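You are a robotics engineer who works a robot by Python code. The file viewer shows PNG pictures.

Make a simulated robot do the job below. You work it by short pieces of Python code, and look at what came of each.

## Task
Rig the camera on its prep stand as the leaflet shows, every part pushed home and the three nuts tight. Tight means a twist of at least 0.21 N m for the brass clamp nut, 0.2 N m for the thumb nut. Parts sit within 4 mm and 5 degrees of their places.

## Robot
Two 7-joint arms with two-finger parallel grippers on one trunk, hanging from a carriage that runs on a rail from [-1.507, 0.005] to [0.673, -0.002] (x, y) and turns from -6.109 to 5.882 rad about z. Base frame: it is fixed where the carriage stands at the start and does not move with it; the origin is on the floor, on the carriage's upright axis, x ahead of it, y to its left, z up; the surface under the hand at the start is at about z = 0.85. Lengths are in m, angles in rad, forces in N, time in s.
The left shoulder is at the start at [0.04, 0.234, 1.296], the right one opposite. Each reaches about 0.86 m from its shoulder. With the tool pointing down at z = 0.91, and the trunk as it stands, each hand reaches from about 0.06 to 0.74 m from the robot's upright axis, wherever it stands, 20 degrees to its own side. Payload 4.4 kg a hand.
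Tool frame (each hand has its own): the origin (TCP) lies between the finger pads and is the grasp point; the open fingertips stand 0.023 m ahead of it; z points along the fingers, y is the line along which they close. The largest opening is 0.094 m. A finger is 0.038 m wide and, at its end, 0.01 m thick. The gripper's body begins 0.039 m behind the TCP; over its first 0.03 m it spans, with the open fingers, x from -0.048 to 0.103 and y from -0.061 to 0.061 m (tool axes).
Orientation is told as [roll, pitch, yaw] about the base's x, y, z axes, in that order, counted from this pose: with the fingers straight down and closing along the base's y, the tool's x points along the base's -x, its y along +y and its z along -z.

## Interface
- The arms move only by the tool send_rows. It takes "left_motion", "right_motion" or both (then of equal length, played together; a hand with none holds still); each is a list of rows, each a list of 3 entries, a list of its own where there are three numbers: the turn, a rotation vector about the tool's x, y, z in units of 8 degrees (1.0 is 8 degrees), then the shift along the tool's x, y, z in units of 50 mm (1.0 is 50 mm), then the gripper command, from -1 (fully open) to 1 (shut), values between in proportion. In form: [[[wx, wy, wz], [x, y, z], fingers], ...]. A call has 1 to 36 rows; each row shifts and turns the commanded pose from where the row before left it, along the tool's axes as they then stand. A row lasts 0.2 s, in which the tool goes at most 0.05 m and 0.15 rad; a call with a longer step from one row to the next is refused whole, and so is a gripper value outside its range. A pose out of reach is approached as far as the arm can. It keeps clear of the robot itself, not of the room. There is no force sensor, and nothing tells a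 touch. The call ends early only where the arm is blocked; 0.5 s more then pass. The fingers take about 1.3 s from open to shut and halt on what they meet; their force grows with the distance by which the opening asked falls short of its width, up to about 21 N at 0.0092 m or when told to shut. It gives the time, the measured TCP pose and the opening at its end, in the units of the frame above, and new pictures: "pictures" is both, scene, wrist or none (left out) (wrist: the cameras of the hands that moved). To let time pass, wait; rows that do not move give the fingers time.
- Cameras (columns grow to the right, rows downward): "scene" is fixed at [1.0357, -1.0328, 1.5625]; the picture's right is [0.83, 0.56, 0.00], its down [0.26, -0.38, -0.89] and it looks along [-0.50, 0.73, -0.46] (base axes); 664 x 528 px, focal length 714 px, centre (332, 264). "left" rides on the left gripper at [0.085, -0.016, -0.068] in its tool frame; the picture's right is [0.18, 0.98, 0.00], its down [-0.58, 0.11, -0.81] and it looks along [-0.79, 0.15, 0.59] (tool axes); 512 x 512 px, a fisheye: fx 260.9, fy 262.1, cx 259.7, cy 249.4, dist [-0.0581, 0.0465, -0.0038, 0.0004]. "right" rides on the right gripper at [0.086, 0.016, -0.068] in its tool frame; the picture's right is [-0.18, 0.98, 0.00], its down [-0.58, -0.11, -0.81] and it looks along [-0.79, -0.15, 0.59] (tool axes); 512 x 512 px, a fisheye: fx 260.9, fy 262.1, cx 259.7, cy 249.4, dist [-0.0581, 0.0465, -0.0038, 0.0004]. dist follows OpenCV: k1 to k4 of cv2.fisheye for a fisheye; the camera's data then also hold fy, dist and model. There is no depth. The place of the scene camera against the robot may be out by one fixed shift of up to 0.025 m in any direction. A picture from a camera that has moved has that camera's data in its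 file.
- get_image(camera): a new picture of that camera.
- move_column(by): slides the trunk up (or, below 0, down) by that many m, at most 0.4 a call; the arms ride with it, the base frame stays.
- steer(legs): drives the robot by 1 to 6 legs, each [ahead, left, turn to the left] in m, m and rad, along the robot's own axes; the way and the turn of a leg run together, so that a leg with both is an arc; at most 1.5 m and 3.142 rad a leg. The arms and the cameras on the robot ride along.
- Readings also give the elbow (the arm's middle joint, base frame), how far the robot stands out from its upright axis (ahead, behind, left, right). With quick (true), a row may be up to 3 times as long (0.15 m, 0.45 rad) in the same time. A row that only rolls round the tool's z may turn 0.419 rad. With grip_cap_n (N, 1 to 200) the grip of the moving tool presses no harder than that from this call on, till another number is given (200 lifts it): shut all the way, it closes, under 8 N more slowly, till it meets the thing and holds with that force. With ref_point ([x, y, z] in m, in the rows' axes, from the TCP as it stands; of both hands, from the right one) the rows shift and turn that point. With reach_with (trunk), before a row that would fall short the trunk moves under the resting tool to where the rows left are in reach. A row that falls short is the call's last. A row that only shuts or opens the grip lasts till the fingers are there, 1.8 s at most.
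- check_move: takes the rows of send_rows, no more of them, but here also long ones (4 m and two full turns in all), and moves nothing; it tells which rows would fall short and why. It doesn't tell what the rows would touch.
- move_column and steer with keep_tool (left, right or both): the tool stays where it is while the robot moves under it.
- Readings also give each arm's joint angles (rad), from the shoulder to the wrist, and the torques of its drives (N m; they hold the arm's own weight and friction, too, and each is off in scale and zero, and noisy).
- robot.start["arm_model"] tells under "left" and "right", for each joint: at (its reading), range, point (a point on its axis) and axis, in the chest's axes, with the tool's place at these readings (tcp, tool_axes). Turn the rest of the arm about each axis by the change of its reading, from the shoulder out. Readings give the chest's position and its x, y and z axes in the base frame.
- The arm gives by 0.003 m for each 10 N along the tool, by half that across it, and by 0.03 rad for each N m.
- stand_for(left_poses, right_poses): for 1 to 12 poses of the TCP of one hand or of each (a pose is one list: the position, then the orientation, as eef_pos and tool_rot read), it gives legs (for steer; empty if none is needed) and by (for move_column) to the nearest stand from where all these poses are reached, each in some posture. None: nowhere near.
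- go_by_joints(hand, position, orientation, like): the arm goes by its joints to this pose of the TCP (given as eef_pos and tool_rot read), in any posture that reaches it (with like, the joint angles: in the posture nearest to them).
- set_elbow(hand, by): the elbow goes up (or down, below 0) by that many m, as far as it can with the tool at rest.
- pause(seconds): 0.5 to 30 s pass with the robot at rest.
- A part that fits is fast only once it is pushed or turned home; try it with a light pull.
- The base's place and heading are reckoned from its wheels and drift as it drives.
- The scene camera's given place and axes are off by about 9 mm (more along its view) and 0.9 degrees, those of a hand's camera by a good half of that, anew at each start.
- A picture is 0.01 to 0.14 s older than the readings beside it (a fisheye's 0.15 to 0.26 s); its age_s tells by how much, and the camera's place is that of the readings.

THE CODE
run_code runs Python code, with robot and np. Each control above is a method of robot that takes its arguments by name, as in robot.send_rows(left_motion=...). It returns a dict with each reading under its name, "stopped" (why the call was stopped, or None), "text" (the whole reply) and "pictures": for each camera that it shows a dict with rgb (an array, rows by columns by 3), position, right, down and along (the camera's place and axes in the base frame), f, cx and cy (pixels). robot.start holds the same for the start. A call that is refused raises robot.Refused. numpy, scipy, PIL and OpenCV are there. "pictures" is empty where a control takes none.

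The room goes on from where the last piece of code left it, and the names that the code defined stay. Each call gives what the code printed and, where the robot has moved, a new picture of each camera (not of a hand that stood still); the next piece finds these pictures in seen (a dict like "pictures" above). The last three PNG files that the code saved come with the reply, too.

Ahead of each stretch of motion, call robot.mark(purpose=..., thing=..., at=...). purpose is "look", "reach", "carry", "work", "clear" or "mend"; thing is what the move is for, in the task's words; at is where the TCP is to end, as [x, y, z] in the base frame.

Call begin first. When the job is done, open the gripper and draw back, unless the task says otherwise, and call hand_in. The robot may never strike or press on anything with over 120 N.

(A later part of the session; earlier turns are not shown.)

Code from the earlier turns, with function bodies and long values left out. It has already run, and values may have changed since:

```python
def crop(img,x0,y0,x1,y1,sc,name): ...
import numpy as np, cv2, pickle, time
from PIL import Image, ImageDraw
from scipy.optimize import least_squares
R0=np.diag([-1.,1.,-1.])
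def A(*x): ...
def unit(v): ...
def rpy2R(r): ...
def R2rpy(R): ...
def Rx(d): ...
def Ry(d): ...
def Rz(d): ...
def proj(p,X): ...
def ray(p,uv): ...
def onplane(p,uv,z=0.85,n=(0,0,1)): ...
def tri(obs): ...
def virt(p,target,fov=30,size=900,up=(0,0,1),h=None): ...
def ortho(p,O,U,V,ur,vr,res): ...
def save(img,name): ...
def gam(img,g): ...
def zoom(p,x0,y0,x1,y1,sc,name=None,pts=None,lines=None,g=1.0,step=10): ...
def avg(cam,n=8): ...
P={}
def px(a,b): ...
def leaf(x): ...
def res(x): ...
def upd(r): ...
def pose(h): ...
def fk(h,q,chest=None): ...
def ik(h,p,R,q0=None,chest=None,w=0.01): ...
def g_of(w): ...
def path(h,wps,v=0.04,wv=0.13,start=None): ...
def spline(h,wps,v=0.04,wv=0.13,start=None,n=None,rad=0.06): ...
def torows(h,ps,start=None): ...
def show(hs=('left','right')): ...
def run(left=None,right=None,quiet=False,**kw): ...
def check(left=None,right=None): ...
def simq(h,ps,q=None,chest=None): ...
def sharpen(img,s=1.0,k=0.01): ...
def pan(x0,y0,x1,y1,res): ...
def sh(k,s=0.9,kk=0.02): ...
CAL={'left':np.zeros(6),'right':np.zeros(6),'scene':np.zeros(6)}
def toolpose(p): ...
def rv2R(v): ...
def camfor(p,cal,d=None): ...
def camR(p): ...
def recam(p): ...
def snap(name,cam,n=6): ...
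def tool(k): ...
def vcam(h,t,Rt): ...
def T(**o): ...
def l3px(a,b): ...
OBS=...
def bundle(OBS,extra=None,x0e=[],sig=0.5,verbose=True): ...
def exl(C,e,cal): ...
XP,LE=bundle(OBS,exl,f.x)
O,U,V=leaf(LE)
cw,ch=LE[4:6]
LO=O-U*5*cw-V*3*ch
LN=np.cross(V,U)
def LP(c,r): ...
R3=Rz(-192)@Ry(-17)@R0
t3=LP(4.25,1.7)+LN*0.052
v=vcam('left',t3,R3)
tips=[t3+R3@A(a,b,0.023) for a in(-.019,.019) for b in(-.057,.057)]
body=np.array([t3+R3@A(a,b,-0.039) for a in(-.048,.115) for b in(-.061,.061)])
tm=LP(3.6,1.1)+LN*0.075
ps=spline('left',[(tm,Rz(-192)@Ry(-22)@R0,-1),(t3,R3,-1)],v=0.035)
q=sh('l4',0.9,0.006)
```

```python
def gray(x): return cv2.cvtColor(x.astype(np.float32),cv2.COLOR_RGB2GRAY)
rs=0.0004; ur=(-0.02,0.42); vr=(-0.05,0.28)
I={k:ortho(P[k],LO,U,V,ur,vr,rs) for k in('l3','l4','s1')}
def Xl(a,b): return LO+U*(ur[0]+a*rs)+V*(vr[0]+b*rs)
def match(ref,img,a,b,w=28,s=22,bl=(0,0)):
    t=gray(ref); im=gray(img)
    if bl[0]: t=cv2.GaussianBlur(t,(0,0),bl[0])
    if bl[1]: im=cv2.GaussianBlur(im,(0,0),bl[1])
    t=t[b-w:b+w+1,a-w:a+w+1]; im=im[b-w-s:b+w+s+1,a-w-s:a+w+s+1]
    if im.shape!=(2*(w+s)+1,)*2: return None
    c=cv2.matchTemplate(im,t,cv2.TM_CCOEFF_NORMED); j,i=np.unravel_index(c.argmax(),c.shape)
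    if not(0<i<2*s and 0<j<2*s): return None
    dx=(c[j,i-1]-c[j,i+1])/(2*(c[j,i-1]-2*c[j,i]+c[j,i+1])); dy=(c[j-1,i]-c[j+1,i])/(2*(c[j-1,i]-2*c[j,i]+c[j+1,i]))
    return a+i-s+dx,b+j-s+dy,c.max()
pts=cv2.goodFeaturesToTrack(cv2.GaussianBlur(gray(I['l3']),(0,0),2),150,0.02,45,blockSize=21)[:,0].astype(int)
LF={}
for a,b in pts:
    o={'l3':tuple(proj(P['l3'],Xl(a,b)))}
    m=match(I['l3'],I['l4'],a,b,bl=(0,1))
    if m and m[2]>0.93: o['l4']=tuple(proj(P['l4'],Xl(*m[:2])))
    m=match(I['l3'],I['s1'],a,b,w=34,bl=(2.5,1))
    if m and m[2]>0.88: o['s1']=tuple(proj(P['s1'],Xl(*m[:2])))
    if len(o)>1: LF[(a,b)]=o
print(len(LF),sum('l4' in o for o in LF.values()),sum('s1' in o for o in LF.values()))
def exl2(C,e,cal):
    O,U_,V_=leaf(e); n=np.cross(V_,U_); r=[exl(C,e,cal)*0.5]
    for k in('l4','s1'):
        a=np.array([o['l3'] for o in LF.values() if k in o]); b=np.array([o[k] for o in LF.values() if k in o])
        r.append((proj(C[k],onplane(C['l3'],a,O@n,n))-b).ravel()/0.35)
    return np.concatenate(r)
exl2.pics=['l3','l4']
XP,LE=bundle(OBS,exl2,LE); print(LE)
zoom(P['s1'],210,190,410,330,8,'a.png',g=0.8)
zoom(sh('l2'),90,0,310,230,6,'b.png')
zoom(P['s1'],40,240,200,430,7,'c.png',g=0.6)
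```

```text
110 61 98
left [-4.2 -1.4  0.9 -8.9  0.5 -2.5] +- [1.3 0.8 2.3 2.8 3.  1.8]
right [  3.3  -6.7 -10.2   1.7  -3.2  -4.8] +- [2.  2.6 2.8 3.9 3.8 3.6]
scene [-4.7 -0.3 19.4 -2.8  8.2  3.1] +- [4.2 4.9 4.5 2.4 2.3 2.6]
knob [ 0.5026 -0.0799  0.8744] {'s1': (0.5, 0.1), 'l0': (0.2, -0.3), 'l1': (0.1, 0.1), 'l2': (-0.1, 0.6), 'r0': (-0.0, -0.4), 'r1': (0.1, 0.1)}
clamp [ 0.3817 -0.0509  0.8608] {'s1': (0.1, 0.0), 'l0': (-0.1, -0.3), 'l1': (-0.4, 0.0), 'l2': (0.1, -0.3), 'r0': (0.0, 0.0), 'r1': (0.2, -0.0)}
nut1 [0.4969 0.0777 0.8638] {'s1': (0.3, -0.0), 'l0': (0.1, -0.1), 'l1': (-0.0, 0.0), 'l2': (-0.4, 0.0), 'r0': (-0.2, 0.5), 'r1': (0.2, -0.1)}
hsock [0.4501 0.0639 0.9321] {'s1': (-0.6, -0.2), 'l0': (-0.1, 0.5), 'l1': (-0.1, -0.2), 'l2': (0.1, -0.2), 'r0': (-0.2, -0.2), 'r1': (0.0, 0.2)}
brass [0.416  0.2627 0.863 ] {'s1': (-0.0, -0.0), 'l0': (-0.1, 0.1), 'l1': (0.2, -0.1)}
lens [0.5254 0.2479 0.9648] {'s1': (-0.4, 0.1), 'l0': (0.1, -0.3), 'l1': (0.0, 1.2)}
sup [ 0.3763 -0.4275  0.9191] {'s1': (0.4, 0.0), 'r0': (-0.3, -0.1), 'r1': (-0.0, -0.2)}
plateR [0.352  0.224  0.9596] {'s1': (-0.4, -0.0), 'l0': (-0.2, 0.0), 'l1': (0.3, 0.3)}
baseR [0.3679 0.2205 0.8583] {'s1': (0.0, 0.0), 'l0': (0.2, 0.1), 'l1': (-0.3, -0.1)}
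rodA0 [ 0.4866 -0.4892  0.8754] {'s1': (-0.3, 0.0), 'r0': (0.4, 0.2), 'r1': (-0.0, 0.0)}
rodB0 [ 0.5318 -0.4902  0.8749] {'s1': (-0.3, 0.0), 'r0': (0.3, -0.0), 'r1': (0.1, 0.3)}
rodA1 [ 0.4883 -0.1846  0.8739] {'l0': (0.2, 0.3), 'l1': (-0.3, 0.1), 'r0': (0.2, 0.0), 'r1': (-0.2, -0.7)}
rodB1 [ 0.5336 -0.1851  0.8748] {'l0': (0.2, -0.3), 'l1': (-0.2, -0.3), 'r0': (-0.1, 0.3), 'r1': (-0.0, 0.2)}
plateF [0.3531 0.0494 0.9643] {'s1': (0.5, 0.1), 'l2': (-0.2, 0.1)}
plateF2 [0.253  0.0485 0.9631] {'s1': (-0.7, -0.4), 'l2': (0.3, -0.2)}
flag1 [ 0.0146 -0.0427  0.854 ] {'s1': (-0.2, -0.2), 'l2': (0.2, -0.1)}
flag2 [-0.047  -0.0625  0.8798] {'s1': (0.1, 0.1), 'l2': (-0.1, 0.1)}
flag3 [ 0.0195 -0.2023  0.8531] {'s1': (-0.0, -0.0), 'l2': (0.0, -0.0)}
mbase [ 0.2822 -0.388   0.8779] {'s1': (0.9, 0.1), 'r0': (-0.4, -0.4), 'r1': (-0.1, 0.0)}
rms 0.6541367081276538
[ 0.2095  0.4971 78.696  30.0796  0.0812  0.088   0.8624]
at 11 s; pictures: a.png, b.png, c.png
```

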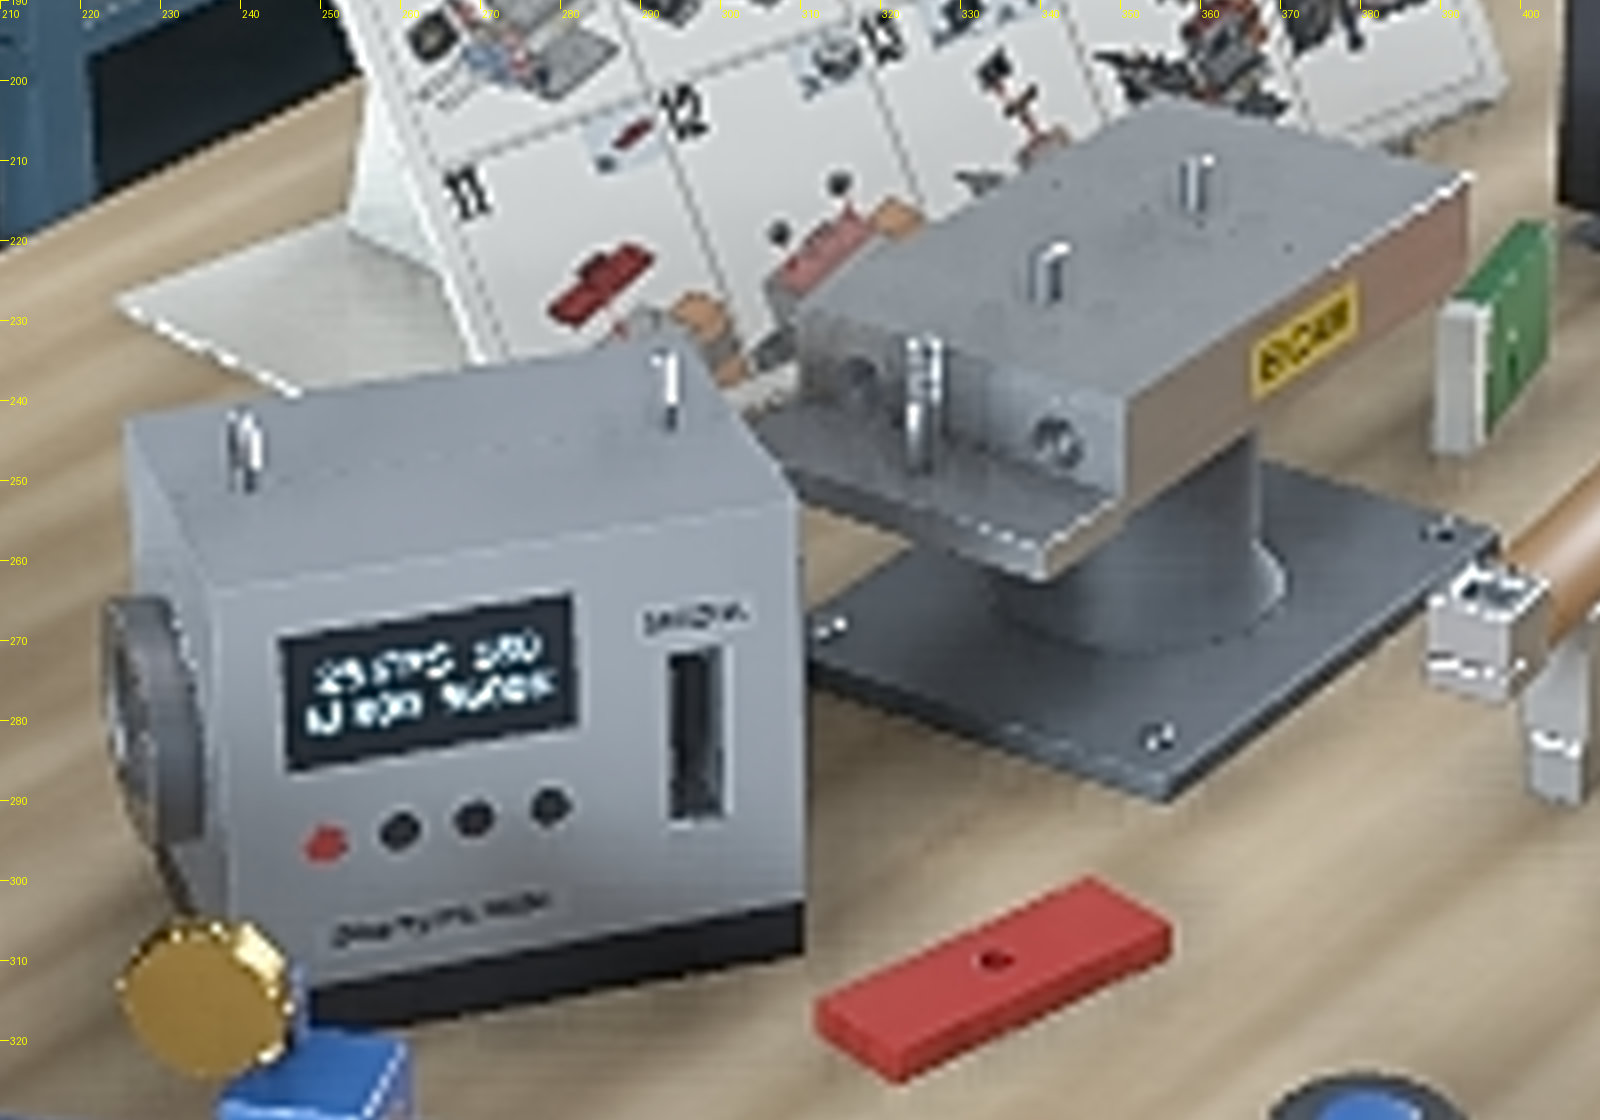

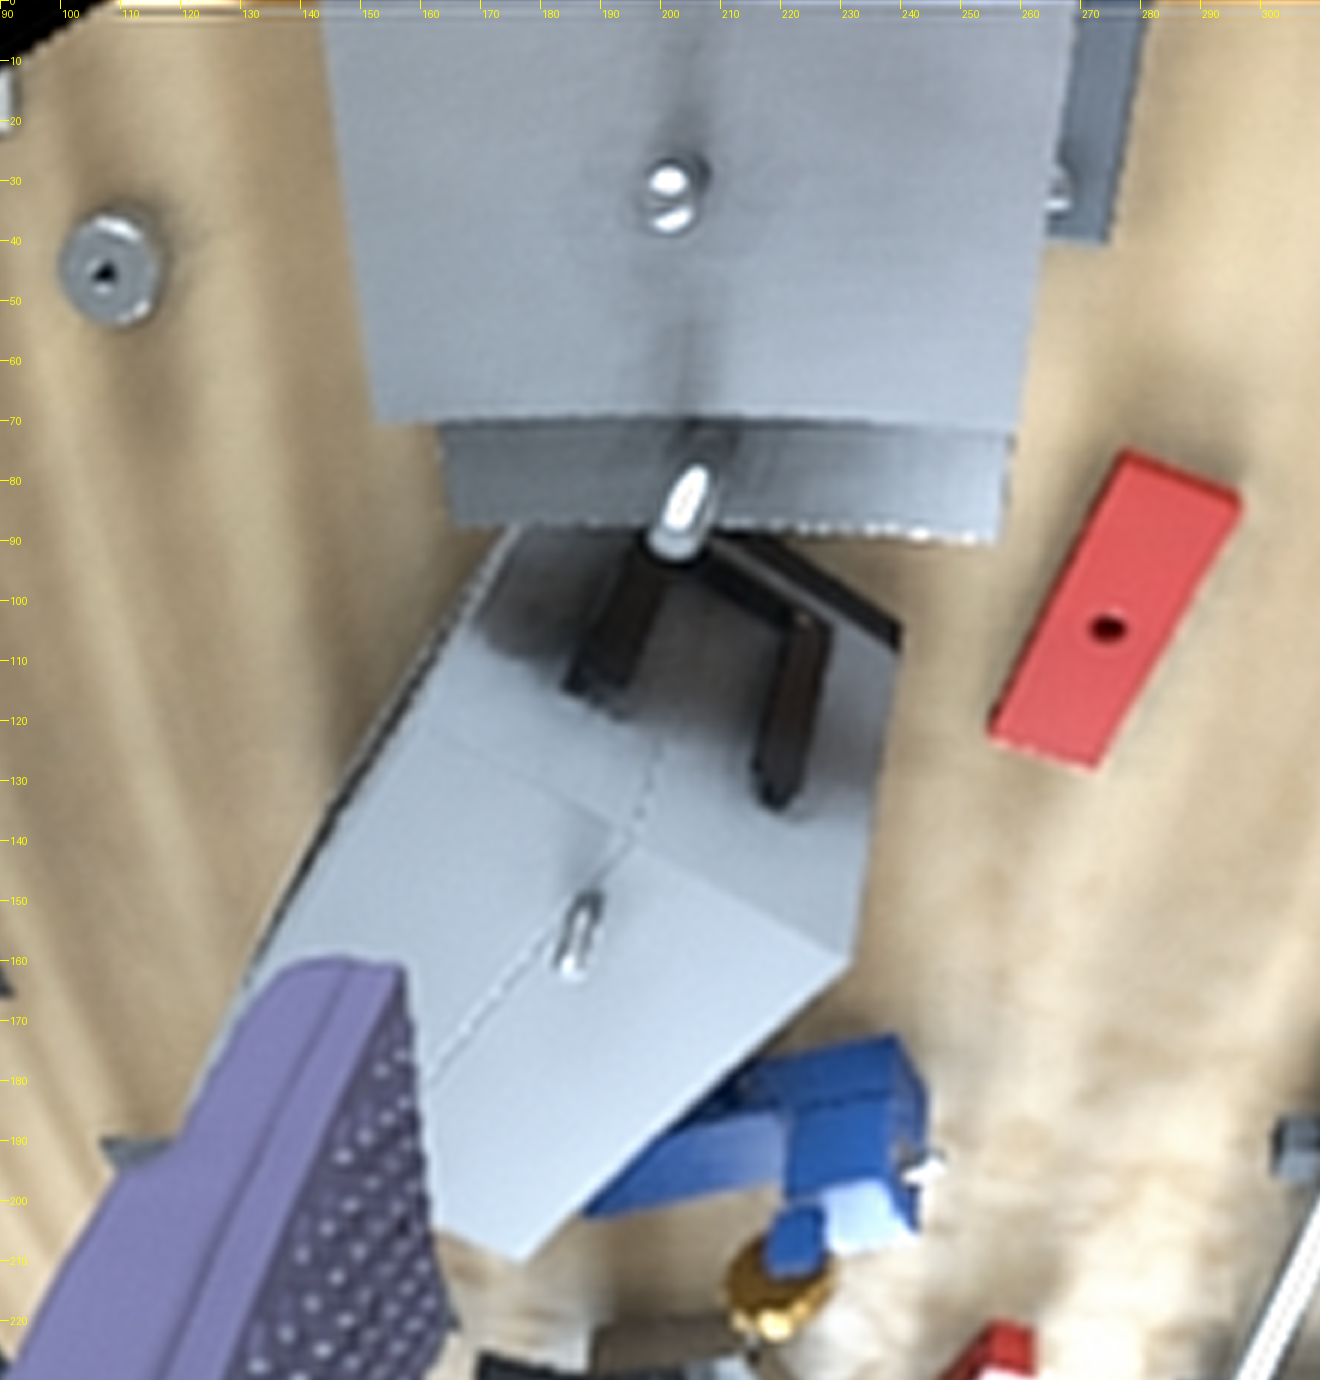

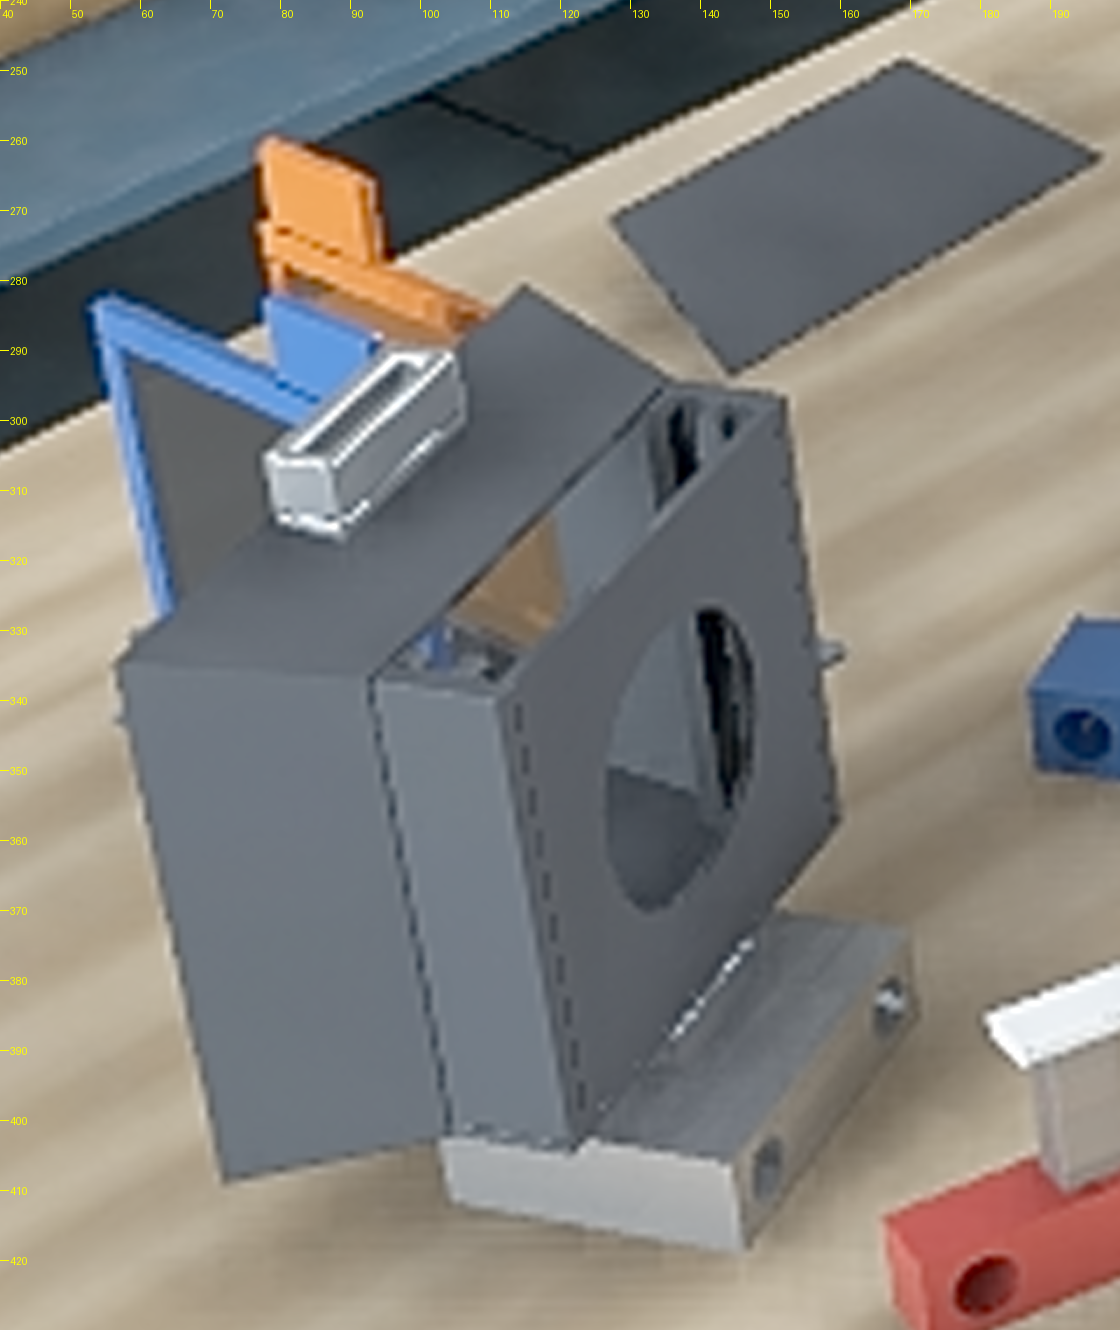

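```python
def fing(t,R,gap=0.094,w=0.019,zt=0.023,th=0.01):
    L=[]
    for s in(-1,1):
        y=s*gap/2
        L.append([t+R@A(*a) for a in((w,y,-0.03),(w,y,zt),(-w,y,zt),(-w,y,-0.03))])
        L.append([t+R@A(*a) for a in((w,y,zt),(w,y+s*th,zt),(-w,y+s*th,zt),(-w,y,zt))])
    return L
snap('s4','scene',10)
a=zoom(sh('l2'),70,150,200,310,4.5,g=0.8,lines=fing(*tool('l2'))); b=zoom(sh('l2'),320,150,450,310,4.5,g=0.8,lines=fing(*tool('l2')))
c=zoom(sh('r1'),90,150,220,310,4.5,g=0.55,lines=fing(*tool('r1'))); d=zoom(sh('r1'),330,150,460,310,4.5,g=0.55,lines=fing(*tool('r1')))
save(np.concatenate([np.concatenate([a,b],1),np.concatenate([c,d],1)],0),'a.png')
a=zoom(P['s0'],185,160,285,240,7,g=0.7,lines=fing(*tool('r0'))); b=zoom(P['s0'],350,70,450,150,7,g=0.7,lines=fing(*tool('l0')))
c=zoom(P['s1'],180,60,280,140,7,g=0.7,lines=fing(*tool('r1'))); d=zoom(P['s4'],335,115,435,195,7,g=0.7,lines=fing(*tool('l4')))
save(np.concatenate([np.concatenate([a,b],1),np.concatenate([c,d],1)],0),'b.png')
```

```text
at 11 s; pictures: a.png, b.png
```

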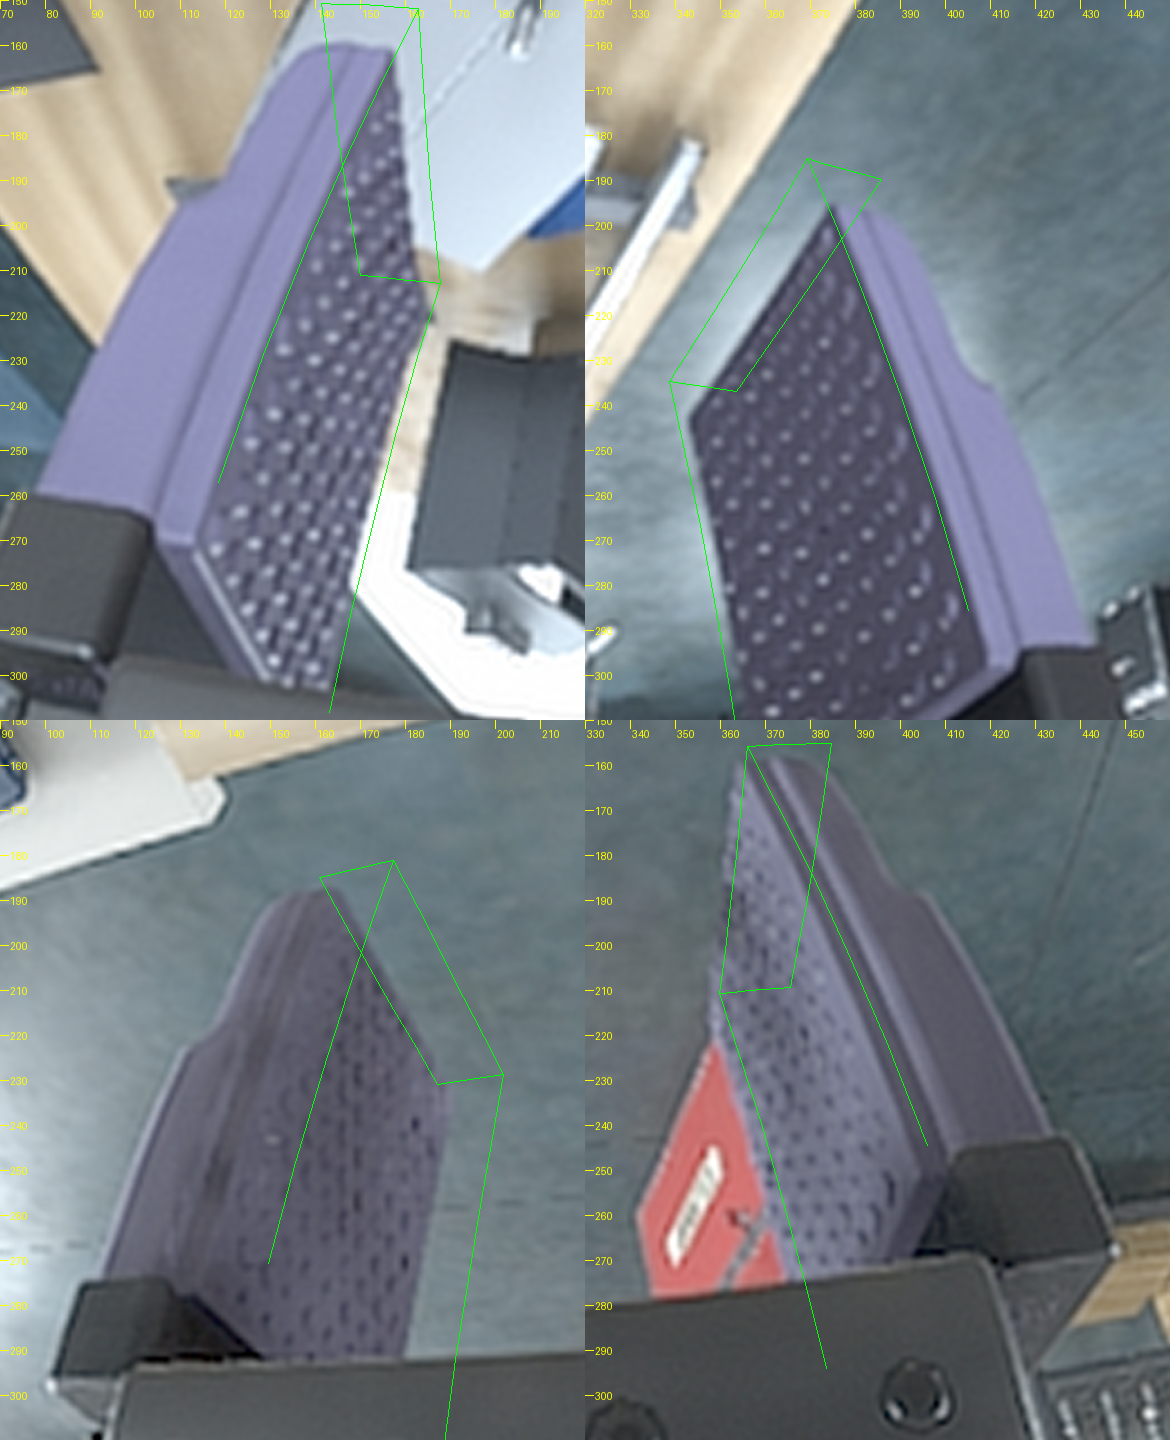

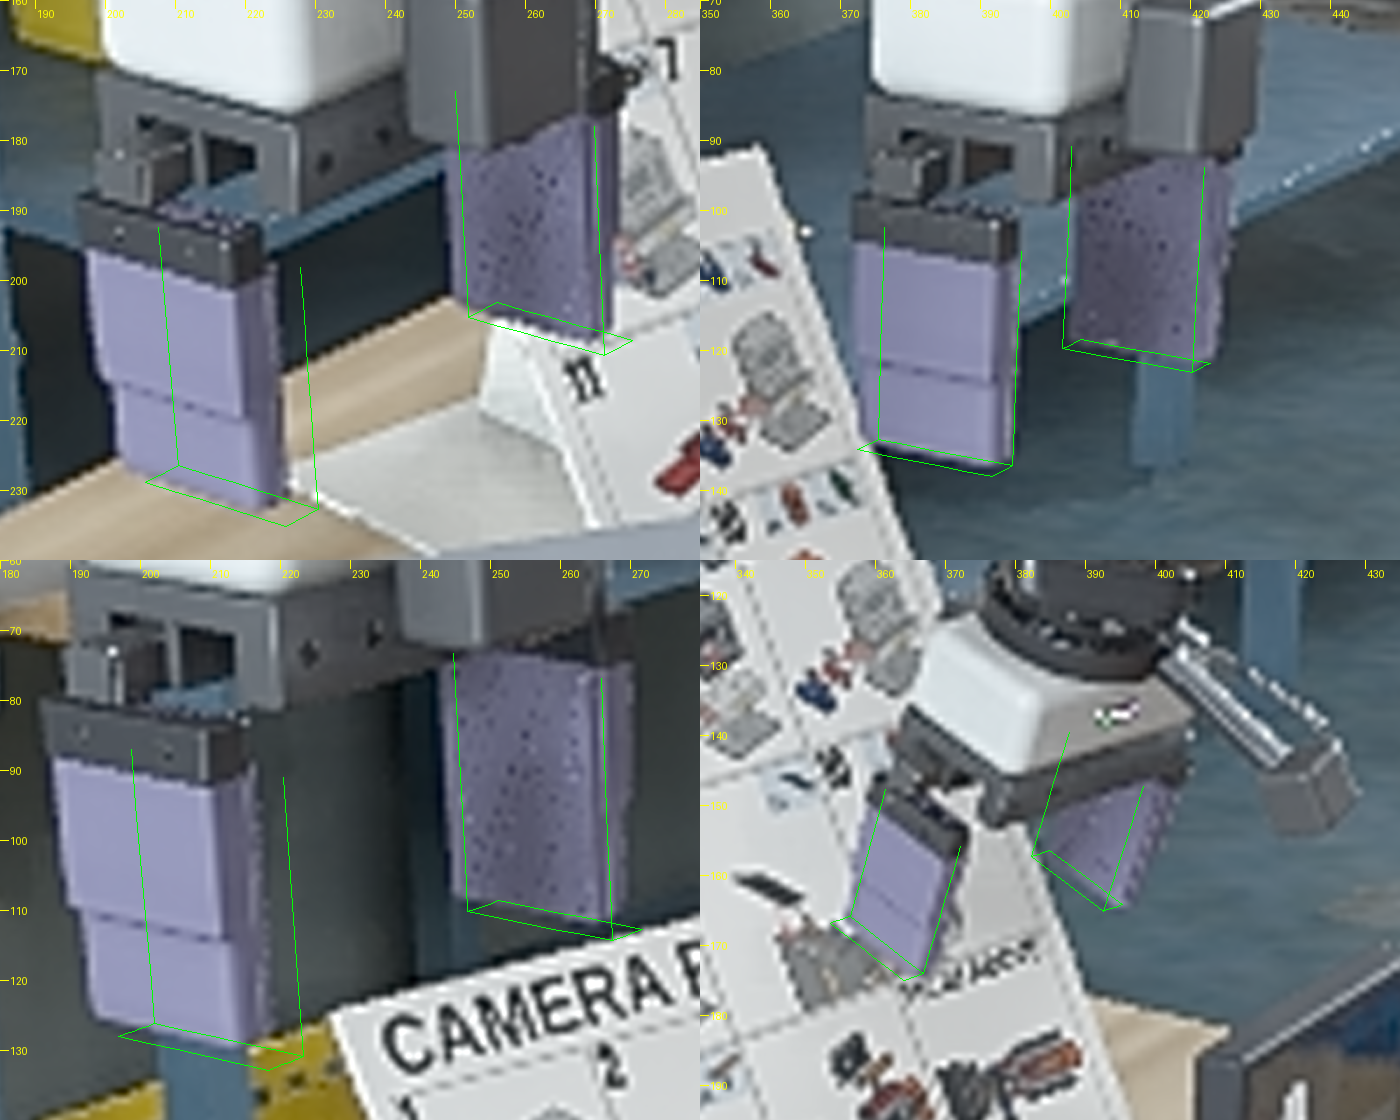

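```python
lib4 = r'''
import itertools
from scipy.ndimage import map_coordinates
class Q(dict):
    __getattr__=dict.__getitem__
PV=Q(); PR={}
def par(**k):
    for n,(v,s) in k.items(): PV[n]=float(v); PR[n]=(float(v),s)
I3=np.eye(3)
def rz(a): c,s=np.cos(a),np.sin(a); return np.array([[c,-s,0],[s,c,0],[0,0,1.]])
RX=np.array([[0,0,1.],[1,0,0],[0,1,0]]); RY=np.array([[0,1.,0],[0,0,1],[1,0,0]])
AX={'x':RX,'y':RY,'z':I3,'-x':RX@np.diag([1,-1,-1.]),'-y':RY@np.diag([1,-1,-1.]),'-z':np.diag([1,-1,-1.])}
def box(x0,x1,y0,y1,z0,z1,n=8,e=True): return dict(k='box',c=A(x0+x1,y0+y1,z0+z1)/2,R=I3,h=np.abs(A(x1-x0,y1-y0,z1-z0))/2,n=n if e else 0)
def cyl(c,ax,r,l0,l1,n=8,nc=20,e=True): return dict(k='cyl',c=np.asarray(c,float)+AX[ax][:,2]*(l0+l1)/2,R=AX[ax],r=r,hl=abs(l1-l0)/2,n=n if e else 0,nc=nc if e else 0)
def circ(c,ax,r,nc=16): return dict(k='circ',c=np.asarray(c,float),R=AX[ax],r=r,nc=nc)
def seg(*pts,n=8,nrm=None): return dict(k='seg',c=np.zeros(3),R=I3,pts=np.array(pts,float),n=n,nrm=nrm)
def rect(c,ax,a,b,n=5):
    M=AX[ax]; c=np.asarray(c,float); q=[c+M@A(i*a,j*b,0) for i,j in((-1,-1),(1,-1),(1,1),(-1,1),(-1,-1))]
    return seg(*q,n=n,nrm=M[:,2])
def place(prims,t,R): return [dict(p,c=t+R@p['c'],R=R@p['R']) for p in prims]
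_BE={}
def _be(n):
    if n not in _BE:
        t=np.linspace(-1,1,2*n+1)[1::2]*0.92; Pp=[];D=[]
        for ax in range(3):
            o=[a for a in range(3) if a!=ax]
            for s1,s2 in itertools.product((-1,1),repeat=2):
                p=np.zeros((n,3)); p[:,ax]=t; p[:,o[0]]=s1; p[:,o[1]]=s2; Pp.append(p); D.append(np.tile(I3[ax],(n,1)))
        _BE[n]=(np.concatenate(Pp),np.concatenate(D))
    return _BE[n]
def samples(prims,cp,dense=1):
    X=[];D=[];F=[]
    for p in prims:
        R=p['R']; k=p['k']; lc=R.T@(cp-p['c']); ok=True
        if k=='box':
            if not p['n']: continue
            a,d=_be(p['n']*dense); x=a*p['h']
        elif k=='cyl':
            if not(p['n'] or p['nc']): continue
            n=p['n']*dense; nc=p['nc']*dense; th=np.arange(nc)*2*np.pi/max(nc,1); r=p['r']
            ph=np.arctan2(lc[1],lc[0]); al=np.arccos(min(1,r/max(1e-9,np.hypot(lc[0],lc[1])))); t=np.linspace(-1,1,2*n+1)[1::2]*0.94*p['hl']
            x=np.concatenate([np.stack([r*np.cos(th),r*np.sin(th),np.full(nc,s*p['hl'])],1) for s in(-1,1)]+[np.stack([np.full(n,r*np.cos(ph+s*al)),np.full(n,r*np.sin(ph+s*al)),t],1) for s in(-1,1)])
            d=np.concatenate([np.stack([-np.sin(th),np.cos(th),0*th],1)]*2+[np.tile(I3[2],(2*n,1))])
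        elif k=='circ':
            nc=p['nc']*dense; th=np.arange(nc)*2*np.pi/nc; x=np.stack([p['r']*np.cos(th),p['r']*np.sin(th),0*th],1); d=np.stack([-np.sin(th),np.cos(th),0*th],1); ok=lc[2]>0.15*np.linalg.norm(lc)
        else:
            q=p['pts']; n=p['n']*dense; t=np.linspace(0,1,2*n+1)[1::2][:,None]*0.92+0.04
            x=np.concatenate([q[i]+(q[i+1]-q[i])*t for i in range(len(q)-1)]); d=np.concatenate([np.tile(unit(q[i+1]-q[i]),(n,1)) for i in range(len(q)-1)])
            if p['nrm'] is not None: ok=unit(lc-q[0])@p['nrm']>0.12
        X.append(p['c']+x@R.T); D.append(d@R.T); F.append(np.full(len(x),ok))
    if not X: return np.zeros((0,3)),np.zeros((0,3)),np.zeros(0,bool)
    return np.concatenate(X),np.concatenate(D),np.concatenate(F)
def occl(prims,cp,X,eps=0.0003):
    hid=np.zeros(len(X),bool); Dv=X-cp
    with np.errstate(all='ignore'):
      for p in prims:
        if p['k'] not in('box','cyl'): continue
        o=p['R'].T@(cp-p['c']); d=Dv@p['R']
        if p['k']=='box':
            h=p['h']-eps; t1=(-h-o)/d; t2=(h-o)/d; tn=np.minimum(t1,t2).max(1); tf=np.maximum(t1,t2).min(1)
        else:
            r=p['r']-eps; hl=p['hl']-eps; a=d[:,0]**2+d[:,1]**2; b=o[0]*d[:,0]+o[1]*d[:,1]; c=o[0]**2+o[1]**2-r*r; s=np.sqrt(b*b-a*c)
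            t1=(-hl-o[2])/d[:,2]; t2=(hl-o[2])/d[:,2]; tn=np.maximum((-b-s)/a,np.minimum(t1,t2)); tf=np.minimum((-b+s)/a,np.maximum(t1,t2))
        hid|=(tn<tf)&(tn<1)&(tf>0)
    return hid
def gripper(gap,e=False):
    L=[box(-0.026,0.026,-0.07,0.07,-0.12,-0.046,e=False)]
    for s in(-1,1):
        L+=[box(-0.0205,0.0205,s*(gap/2),s*(gap/2+0.0125),-0.04,0.023,e=False),box(-0.0205,0.0205,s*gap/2,s*(gap/2+0.018),-0.05,0.0,e=False)]
    return L
OBJ={}   # name -> dict(fn=fn(v,k,tl)->prims or None, pics=None)
def obj(name,fn,pics=None): OBJ[name]=dict(fn=fn,pics=pics)
def prims_of(name,v,k,tl):
    o=OBJ[name]
    if o['pics'] is not None and not(o['pics'](k) if callable(o['pics']) else k in o['pics']): return []
    return o['fn'](v,k,tl) or []
def tl_of(k,d=None):
    p=P[k]
    if p['cam']=='scene': return None
    t,Rt=p['tool']; d=p.get('d',np.zeros(6)) if d is None else d
    return t+d[:3],rv2R(d[3:])@Rt
def occluders(k):
    p=P[k]; L=[]
    for n in OBJ: L+=prims_of(n,PV,k,tl_of(k))
    st=p.get('st',robot.start)
    for h in('left','right'):
        tl=tl_of(k) if p['cam']==h else (np.array(st[h+'_eef_pos']),rpy2R(st[h+'_tool_rot']))
        L+=place(gripper(st[h+'_finger_gap']),*tl)
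        if p['cam']!=h: L+=place([cyl((0,0,0),'z',0.05,-0.22,-0.1,e=False),box(0.065,0.105,-0.035,0.035,-0.095,-0.045,e=False)],*tl)
    return L
def visible(k,name,occ,dense=1):
    p=P[k]; X,D,F=samples(prims_of(name,PV,k,tl_of(k)),p['position'],dense)
    if not len(X): return X,D,F,None
    if not OBJ[name].get('noocc'): F=F&~occl(occ,p['position'],X)
    uv=proj(p,X); H,W=p['rgb'].shape[:2]; F&=(uv[:,0]>3)&(uv[:,0]<W-4)&(uv[:,1]>3)&(uv[:,1]<H-4)&((X-p['position'])@p['along']>0)
    if p['cam']!='scene': F&=np.hypot(uv[:,0]-p['cx'],uv[:,1]-p['cy'])<284
    return X,D,F,uv
def extract(k,name,occ,rng=3.0,thr=5):
    p=P[k]; X,D,F,uv=visible(k,name,occ)
    if not F.any(): return None
    if 'sm' not in p: p['sm']=cv2.GaussianBlur((255*(p['rgb'].astype(np.float32)/255)**0.9).astype(np.float32),(0,0),0.5)
    i=np.where(F)[0]; uv=uv[i]; tg=proj(p,X[i]+D[i]*1e-4)-uv; tg/=np.linalg.norm(tg,axis=1)[:,None]+1e-12; nr=np.stack([-tg[:,1],tg[:,0]],1)
    s=np.arange(-rng-1,rng+1.01,0.25); pr=0
    for o in(-1.2,0,1.2):
        q=uv[:,None]+nr[:,None]*s[None,:,None]+tg[:,None]*o
        pr=pr+cv2.remap(p['sm'],q[...,0].astype(np.float32),q[...,1].astype(np.float32),cv2.INTER_CUBIC)/3
    g=np.linalg.norm(pr[:,4:]-pr[:,:-4],axis=2)/1.7; s=s[2:-2]
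    pk=np.zeros_like(g,bool); pk[:,1:-1]=(g[:,1:-1]>=g[:,:-2])&(g[:,1:-1]>g[:,2:])
    sc=np.where(pk,np.sqrt(g)*np.exp(-0.5*(s/(rng*0.8))**2),0); j=sc.argmax(1); a=np.arange(len(j)); ok=(sc[a,j]>0)&(g[a,j]>thr); j=np.clip(j,1,len(s)-2)
    den=g[a,j-1]-2*g[a,j]+g[a,j+1]; off=s[j]+0.25*np.clip((g[a,j-1]-g[a,j+1])/(2*np.where(np.abs(den)<1e-9,-1,den)),-1,1)
    # thin out samples that crowd together
    keep=np.zeros(len(j),bool); seen_=set()
    for m in np.where(ok)[0]:
        key=(int(uv[m,0]/2),int(uv[m,1]/2))
        if key not in seen_: seen_.add(key); keep[m]=True
    w=np.clip(g[a,j]/15,0.4,1)
    return (i[keep],(uv+nr*off[:,None])[keep],nr[keep],w[keep]) if keep.any() else None
PTS=[]   # (picture, fn(v,tl)->3D point, uv, sigma)
def fit(names,pics,free,cal=(),dpics=(),rngs=(4,2.5,1.5),sig=0.6,extra=None,pts=(),quiet=False,thr=5,dsig=(0.0005,0.0012)):
    free=[n for n in PV if any(n==f or(f.endswith('*') and n.startswith(f[:-1])) for f in free)]; dpics=[k for k in dpics if P[k]['cam']!='scene']
    CS=dict(left=A(.003,.003,.003,.006,.006,.006),right=A(.003,.003,.003,.006,.006,.006),scene=A(.015,.015,.015,.01,.01,.01)); DS=A(*[dsig[0]]*3,*[dsig[1]]*3)
    nf=len(free); p0=np.array([PR[n][0] for n in free]); ps=np.array([PR[n][1] for n in free])
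    allp=list(dict.fromkeys(list(pics)+[a[0] for a in pts]+list(getattr(extra,'pics',[]))))
    for rng in rngs:
        E={}
        for k in pics:
            occ=occluders(k)
            for n in names:
                e=extract(k,n,occ,rng,thr)
                if e: E[k,n]=e
        x0=np.concatenate([[PV[n] for n in free]]+[CAL[h] for h in cal]+[P[k].get('d',np.zeros(6)) for k in dpics])
        class Rec(Q):
            def __getattr__(s,n): dep.add(n); return dict.__getitem__(s,n)
            def __getitem__(s,n): dep.add(n); return dict.__getitem__(s,n)
        deps={}
        for (k,n) in E:
            dep=set(); prims_of(n,Rec(PV),k,tl_of(k)); deps[k,n]=sorted(dep&set(free))
        cache={}; ccache={}
        def un(x):
            v=Q(PV); v.update(zip(free,x[:nf])); c=dict(CAL); c.update({h:x[nf+6*i:nf+6*i+6] for i,h in enumerate(cal)}); n0=nf+6*len(cal)
            d={k:P[k].get('d',np.zeros(6)) for k in allp}; d.update({k:x[n0+6*i:n0+6*i+6] for i,k in enumerate(dpics)}); return v,c,d
        def f(x):
            v,c,d=un(x); C={}; TL={}; ck={}
            for k in allp:
                ck[k]=c[P[k]['cam']].tobytes()+d[k].tobytes()
                if (k,ck[k]) not in ccache: ccache[k,ck[k]]=(camfor(P[k],c[P[k]['cam']],d[k]),tl_of(k,d[k]))
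                C[k],TL[k]=ccache[k,ck[k]]
            r=[]
            for (k,n),(i,m,nr,w) in E.items():
                key=(k,n,ck[k],tuple(v[a] for a in deps[k,n]))
                if key not in cache:
                    X=samples(prims_of(n,v,k,TL[k]),C[k]['position'])[0][i]
                    e=((proj(C[k],X)-m)*nr).sum(1); s0=max(0.35,rng/5)
                    cache[key]=np.sign(e)*np.sqrt(np.log1p((e/s0)**2))*s0*w/sig
                r.append(cache[key])
            for k,fn,uv,s in pts: r.append((proj(C[k],fn(v,TL[k]))-uv)/s)
            r.append((x[:nf]-p0)/ps); r+=[c[h]/CS[h] for h in cal]+[d[k]/DS for k in dpics]
            if extra: r.append(extra(C,v,TL))
            return np.concatenate(r)
        sc=np.concatenate([np.minimum(ps,0.01)]+[CS[h] for h in cal]+[DS for k in dpics])
        s=least_squares(lambda y:f(x0+y*sc),np.zeros(len(x0)),diff_step=None,max_nfev=12,jac=lambda y:_jac(lambda z:f(x0+z*sc),y))
        v,c,d=un(x0+s.x*sc); PV.update(v)
        for h in cal: CAL[h]=c[h].copy()
        for k in dpics: P[k]['d']=d[k].copy()
        for p in P.values(): recam(p)
    sd=np.sqrt(np.diag(np.linalg.pinv(s.jac.T@s.jac)))*sc
    if not quiet:
        print(' '.join(f'{n}={PV[n]*1000:.1f}({sd[i]*1000:.1f})' for i,n in enumerate(free)))
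        for i,h in enumerate(cal): print(h,np.round(CAL[h]*1000,1),'+-',np.round(sd[nf+6*i:nf+6*i+6]*1000,1))
        for k in dpics: print(k,np.round(P[k]['d']*1000,1),end='; ')
        print('n',{k:sum(len(e[0]) for (kk,n),e in E.items() if kk==k) for k in pics},'rms',round(float(np.sqrt(np.mean(s.fun**2))),2))
    return s
def _jac(f,y):
    f0=f(y); J=np.zeros((len(f0),len(y)))
    for i in range(len(y)):
        z=y.copy(); z[i]+=2e-3; J[:,i]=(f(z)-f0)/2e-3
    return J
def over(k,names=None,win=None,sc=None,name=None,g=0.8,size=900,margin=12,draw=True,pts=None,around=None,shp=True):
    p=P[k]; occ=occluders(k); U=[]; names=names or list(OBJ)
    for n in names:
        X,D,F,uv=visible(k,n,occ,3)
        if F.any(): U.append(uv[F])
    U=np.concatenate(U) if U else np.zeros((0,2))
    if around is not None:
        c=proj(p,np.asarray(around[0],float)); r=around[1]*p['f']/np.linalg.norm(around[0]-p['position']); win=(c[0]-r,c[1]-r,c[0]+r,c[1]+r)
    if win is None: win=(*(U.min(0)-margin),*(U.max(0)+margin)) if len(U) else (0,0,512,512)
    x0,y0,x1,y1=[int(round(a)) for a in win]; sc=sc or size/max(x1-x0,y1-y0)
    q=dict(p)
    if p['cam']!='scene' and shp: q['rgb']=sharpen(p['rgb'],0.9,0.03)
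    im=Image.fromarray(zoom(q,x0,y0,x1,y1,sc,g=g,pts=pts,step=10 if sc>3.5 else 20)); d=ImageDraw.Draw(im)
    if draw:
        for a,b in U: a=(a-x0)*sc; b=(b-y0)*sc; d.rectangle([a-0.5,b-0.5,a+0.5,b+0.5],fill=(0,255,0))
    d.text((im.width-40,im.height-14),k,fill=(255,0,0))
    if name: im.save(name)
    return np.array(im)
def tile(ims,name,cols=2):
    rows=[ims[i:i+cols] for i in range(0,len(ims),cols)]; W=max(sum(a.shape[1] for a in r) for r in rows); out=[]
    for r in rows:
        H=max(a.shape[0] for a in r); o=np.zeros((H,W,3),np.uint8); x=0
        for a in r: o[:a.shape[0],x:x+a.shape[1]]=a; x+=a.shape[1]
        out.append(o)
    save(np.concatenate(out,0),name)
'''
open('lib4.py','w').write(lib4); exec(lib4)
def s8(a,b): return (210+a/8,190+b/8)
def l6(a,b): return (90+a/6,b/6)
print('cam top rear +',T(s1=s8(797,503),l2=l6(852,968)))
print('cam top front +',T(s1=s8(218,595),l2=l6(522,1262)))
print('cam bot rear +',T(s1=s8(805,953),l2=l6(902,622)))
print('cam top rear -',T(s1=s8(668,335),l2=l6(420,728)))
print('stud r top',T(s1=s8(665,355),l2=l6(570,968)))
print('lip +',T(s1=s8(1040,562),l2=l6(997,543)))
print('stud top',T(s1=s8(925,343),l2=l6(675,540)))
print('pin1 top',T(s1=s8(1050,250),l2=l6(668,210)))
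for n,uv in dict(pin1=s8(1050,302),pin2=s8(1194,208),c1=s8(1160,100),).items(): print(n,onplane(P['s1'],uv,0.962))
for n,uv in dict(h1=s8(862,378),h2=s8(1057,442),lipr=s8(1122,498)).items(): print(n,onplane(P['s1'],uv,0.049,(0,1,0)))
for n,uv in dict(b1=s8(1165,802),cam1=s8(805,953),clamp=s8(897,1085),ff1=(257.5,357.5),ff2=(187.5,350),sup1=(173,433.5),sup2=(225.6,411.8),mb1=(146.5,418.3),mb2=(104,411.5),mb3=(171,385.5),r1=(286,467.8),r2=(355,401.5)).items(): print(n,onplane(P['s1'],uv,0.852))
```

```text
cam top rear + (array([ 0.3333, -0.0637,  0.9763]), array([-0.2, -0.1,  0.1, -0.1]))
cam top front + (array([ 0.2501, -0.1743,  0.9764]), array([-0.3, -0.3,  0.3, -0.2]))
cam bot rear + (array([ 0.3318, -0.0609,  0.851 ]), array([-0.1, -0. ,  0.1, -0. ]))
cam top rear - (array([ 0.2551, -0.0069,  0.9762]), array([ 0.4,  0.3, -0.2,  0.1]))
stud r top (array([ 0.2834, -0.0479,  0.9955]), array([-0.3, -0.2,  0.2, -0.1]))
lip + (array([0.3525, 0.0108, 0.9341]), array([-0.3, -0.1,  0.1, -0.1]))
stud top (array([0.303 , 0.0303, 0.9739]), array([-1.2, -0.6,  0.5, -0.3]))
pin1 top (array([0.3038, 0.0876, 0.9774]), array([-0.8, -0.3,  0.3, -0.2]))
pin1 [0.3051 0.0887 0.962 ]
pin2 [0.3045 0.1599 0.962 ]
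c1 [0.2577 0.2174 0.962 ]
h1 [0.2736 0.049  0.9477]
h2 [0.3332 0.049  0.9458]
lipr [0.3527 0.049  0.9356]
b1 [0.3667 0.0496 0.852 ]
cam1 [ 0.3329 -0.0623  0.852 ]
clamp [ 0.3853 -0.0988  0.852 ]
ff1 [ 0.3494 -0.247   0.852 ]
ff2 [ 0.2312 -0.2986  0.852 ]
sup1 [ 0.368  -0.4719  0.852 ]
sup2 [ 0.4005 -0.3894  0.852 ]
mb1 [ 0.3087 -0.4696  0.852 ]
mb2 [ 0.241  -0.4954  0.852 ]
mb3 [ 0.2808 -0.3889  0.852 ]
r1 [ 0.5533 -0.4346  0.852 ]
r2 [ 0.5561 -0.2545  0.852 ]
at 11 s; pictures: none, as the robot has not moved
```

```python
par(zT=(0.851,0.005))
def flat(v,n): return A(v[n+'x'],v[n+'y'],v.zT),rz(v[n+'a'])
# stand: origin on the table under the middle of the plate's front face; y to the rear
par(stx=(0.303,.01),sty=(0.049,.01),sta=(0,.03),s_w=(0.05,.003),s_l=(0.172,.005),s_h=(0.111,.004),s_t=(0.034,.004),s_lipl=(0.038,.004),s_liph=(0.083,.004),s_bw=(0.065,.004),s_b0=(0.0,.005),s_b1=(0.172,.005),s_bh=(0.008,.002),
    s_hz=(0.095,.003),s_hx=(0.03,.001),s_hr=(0.008,.001),s_p1=(0.039,.003),s_p2=(0.111,.003),s_pr=(0.004,.001),s_ph=(0.016,.003),s_sy=(-0.019,.003),s_sh=(0.124,.004),s_sr=(0.004,.001),s_cr=(0.035,.004))
def m_stand(v):
    return [box(-v.s_w,v.s_w,0,v.s_l,v.s_h-v.s_t,v.s_h,n=12),box(-v.s_w,v.s_w,-v.s_lipl,0.002,v.s_h-v.s_t,v.s_liph),box(-v.s_bw,v.s_bw,v.s_b0,v.s_b1,0,v.s_bh),
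      cyl((0,v.s_l/2,0),'z',v.s_cr,v.s_bh,v.s_h-v.s_t+0.001,e=False),circ((v.s_hx,-1e-4,v.s_hz),'-y',v.s_hr),circ((-v.s_hx,-1e-4,v.s_hz),'-y',v.s_hr),
      cyl((0,v.s_p1,v.s_h),'z',v.s_pr,0,v.s_ph,n=4,nc=0),cyl((0,v.s_p2,v.s_h),'z',v.s_pr,0,v.s_ph,n=4,nc=0),cyl((0,v.s_sy,0),'z',v.s_sr,v.s_liph,v.s_sh,n=6,nc=0)]
obj('stand',lambda v,k,tl:place(m_stand(v),*flat(v,'st')))
# camera body: origin under its middle, y to the rear, x to the operator's side
par(cbx=(0.2526,.01),cby=(-0.0906,.01),cba=(np.radians(-36.7),.05),c_w=(0.048,.005),c_l=(0.069,.005),c_h=(0.125,.005),c_sole=(0.014,.003),c_mr=(0.033,.004),c_ml=(0.012,.004),c_mz=(0.07,.005),c_s1=(-0.053,.004),c_s2=(0.053,.004),c_sh=(0.02,.003),c_sr=(0.003,.001),
    c_ky=(0.047,.005),c_kz=(0.068,.005),c_kw=(0.006,.002),c_kh=(0.023,.004))
def m_body(v):
    return [box(-v.c_w,v.c_w,-v.c_l,v.c_l,0,v.c_h,n=14),seg((v.c_w+1e-4,-v.c_l,v.c_sole),(v.c_w+1e-4,v.c_l,v.c_sole),nrm=A(1,0,0)),cyl((0,-v.c_l,v.c_mz),'-y',v.c_mr,0,v.c_ml,n=2,nc=28),
      cyl((0,v.c_s1,v.c_h),'z',v.c_sr,0,v.c_sh,n=4,nc=0),cyl((0,v.c_s2,v.c_h),'z',v.c_sr,0,v.c_sh,n=4,nc=0),rect((v.c_w+1e-4,v.c_ky,v.c_kz),'x',v.c_kw,v.c_kh)]
obj('body',lambda v,k,tl:place(m_body(v),*flat(v,'cb')))
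par(clx=(0.382,.01),cly=(-0.051,.01),cla=(np.radians(77),.08),cl_l=(0.044,.004),cl_w=(0.014,.003),cl_h=(0.009,.002),cl_r=(0.0045,.001))
def m_clamp(v): return [box(-v.cl_l,v.cl_l,-v.cl_w,v.cl_w,0,v.cl_h),circ((0,0,v.cl_h+1e-4),'z',v.cl_r,nc=10)]
obj('clamp',lambda v,k,tl:place(m_clamp(v),*flat(v,'cl')))
par(rAx=(0.488,.01),rAy=(-0.334,.01),rAa=(0,.03),rBx=(0.533,.01),rBy=(-0.334,.01),rBa=(0,.03),r_l=(0.151,.004),r_r=(0.0075,.0005),r_z=(0.023,.004))
def m_rod(v): return [cyl((0,0,0),'y',v.r_r,-v.r_l,v.r_l,n=24,nc=12)]
obj('rodA',lambda v,k,tl:place(m_rod(v),A(v.rAx,v.rAy,v.zT+v.r_z),rz(v.rAa))); obj('rodB',lambda v,k,tl:place(m_rod(v),A(v.rBx,v.rBy,v.zT+v.r_z),rz(v.rBa)))
par(sux=(0.3765,.01),suy=(-0.4275,.01),sua=(np.radians(68.5),.08),u_l=(0.044,.003),u_w=(0.009,.002),u_h=(0.026,.003),u_hz=(0.013,.002),u_hr=(0.008,.001),u_pw=(0.009,.002),u_pd=(0.005,.002),u_top=(0.067,.004),u_tw=(0.016,.003),u_td=(0.008,.002),u_tt=(0.004,.002))
def m_sup(v): return [box(-v.u_l,v.u_l,-v.u_w,v.u_w,0,v.u_h),box(-v.u_pw,v.u_pw,-v.u_pd,v.u_pd,v.u_h-0.001,v.u_top-0.001,n=4),box(-v.u_tw,v.u_tw,-v.u_td,v.u_td,v.u_top-v.u_tt,v.u_top,n=4)]+[circ((s*v.s_hx,t*(v.u_w+1e-4),v.u_hz),'y' if t>0 else '-y',v.u_hr) for s in(-1,1) for t in(-1,1)]
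obj('sup',lambda v,k,tl:place(m_sup(v),*flat(v,'su')))
par(knx=(0.5026,.01),kny=(-0.08,.01),kna=(0,.01),k_R=(0.029,.003),k_H=(0.004,.002),k_r=(0.021,.003),k_h=(0.024,.003),k_b=(0.011,.002))
def m_knob(v): return [cyl((0,0,0),'z',v.k_R,0,v.k_H,n=0,nc=28),cyl((0,0,0),'z',v.k_r,v.k_H,v.k_h,n=3,nc=28),circ((0,0,v.k_h+2e-4),'z',v.k_b)]
obj('knob',lambda v,k,tl:place(m_knob(v),*flat(v,'kn')))
par(f_w=(0.019,.001),f_z=(0.023,.001),f_g=(0,.001))
def m_fing(v,gap):
    return [seg((v.f_w,s*(gap/2+v.f_g),v.f_z),(-v.f_w,s*(gap/2+v.f_g),v.f_z),(-v.f_w,s*(gap/2+v.f_g),-0.02),n=10,nrm=A(0,-s,0)) for s in(-1,1)]
def fn_fing(h):
    def fn(v,k,tl):
        st=P[k].get('st',robot.start)
        if P[k]['cam']==h: return place(m_fing(v,st[h+'_finger_gap']),*tl)
    return fn
obj('fl',fn_fing('left')); obj('fr',fn_fing('right')); OBJ['fl']['noocc']=OBJ['fr']['noocc']=True
tile([over('s1',['stand','body','clamp'],size=800),over('l2',['stand','body','clamp','knob'],size=800),over('s1',['sup','rodA','rodB','knob'],size=800),over('r0',['sup','rodA','rodB','knob','clamp'],size=800)],'a.png')
```

```text
at 11 s; pictures: a.png
```

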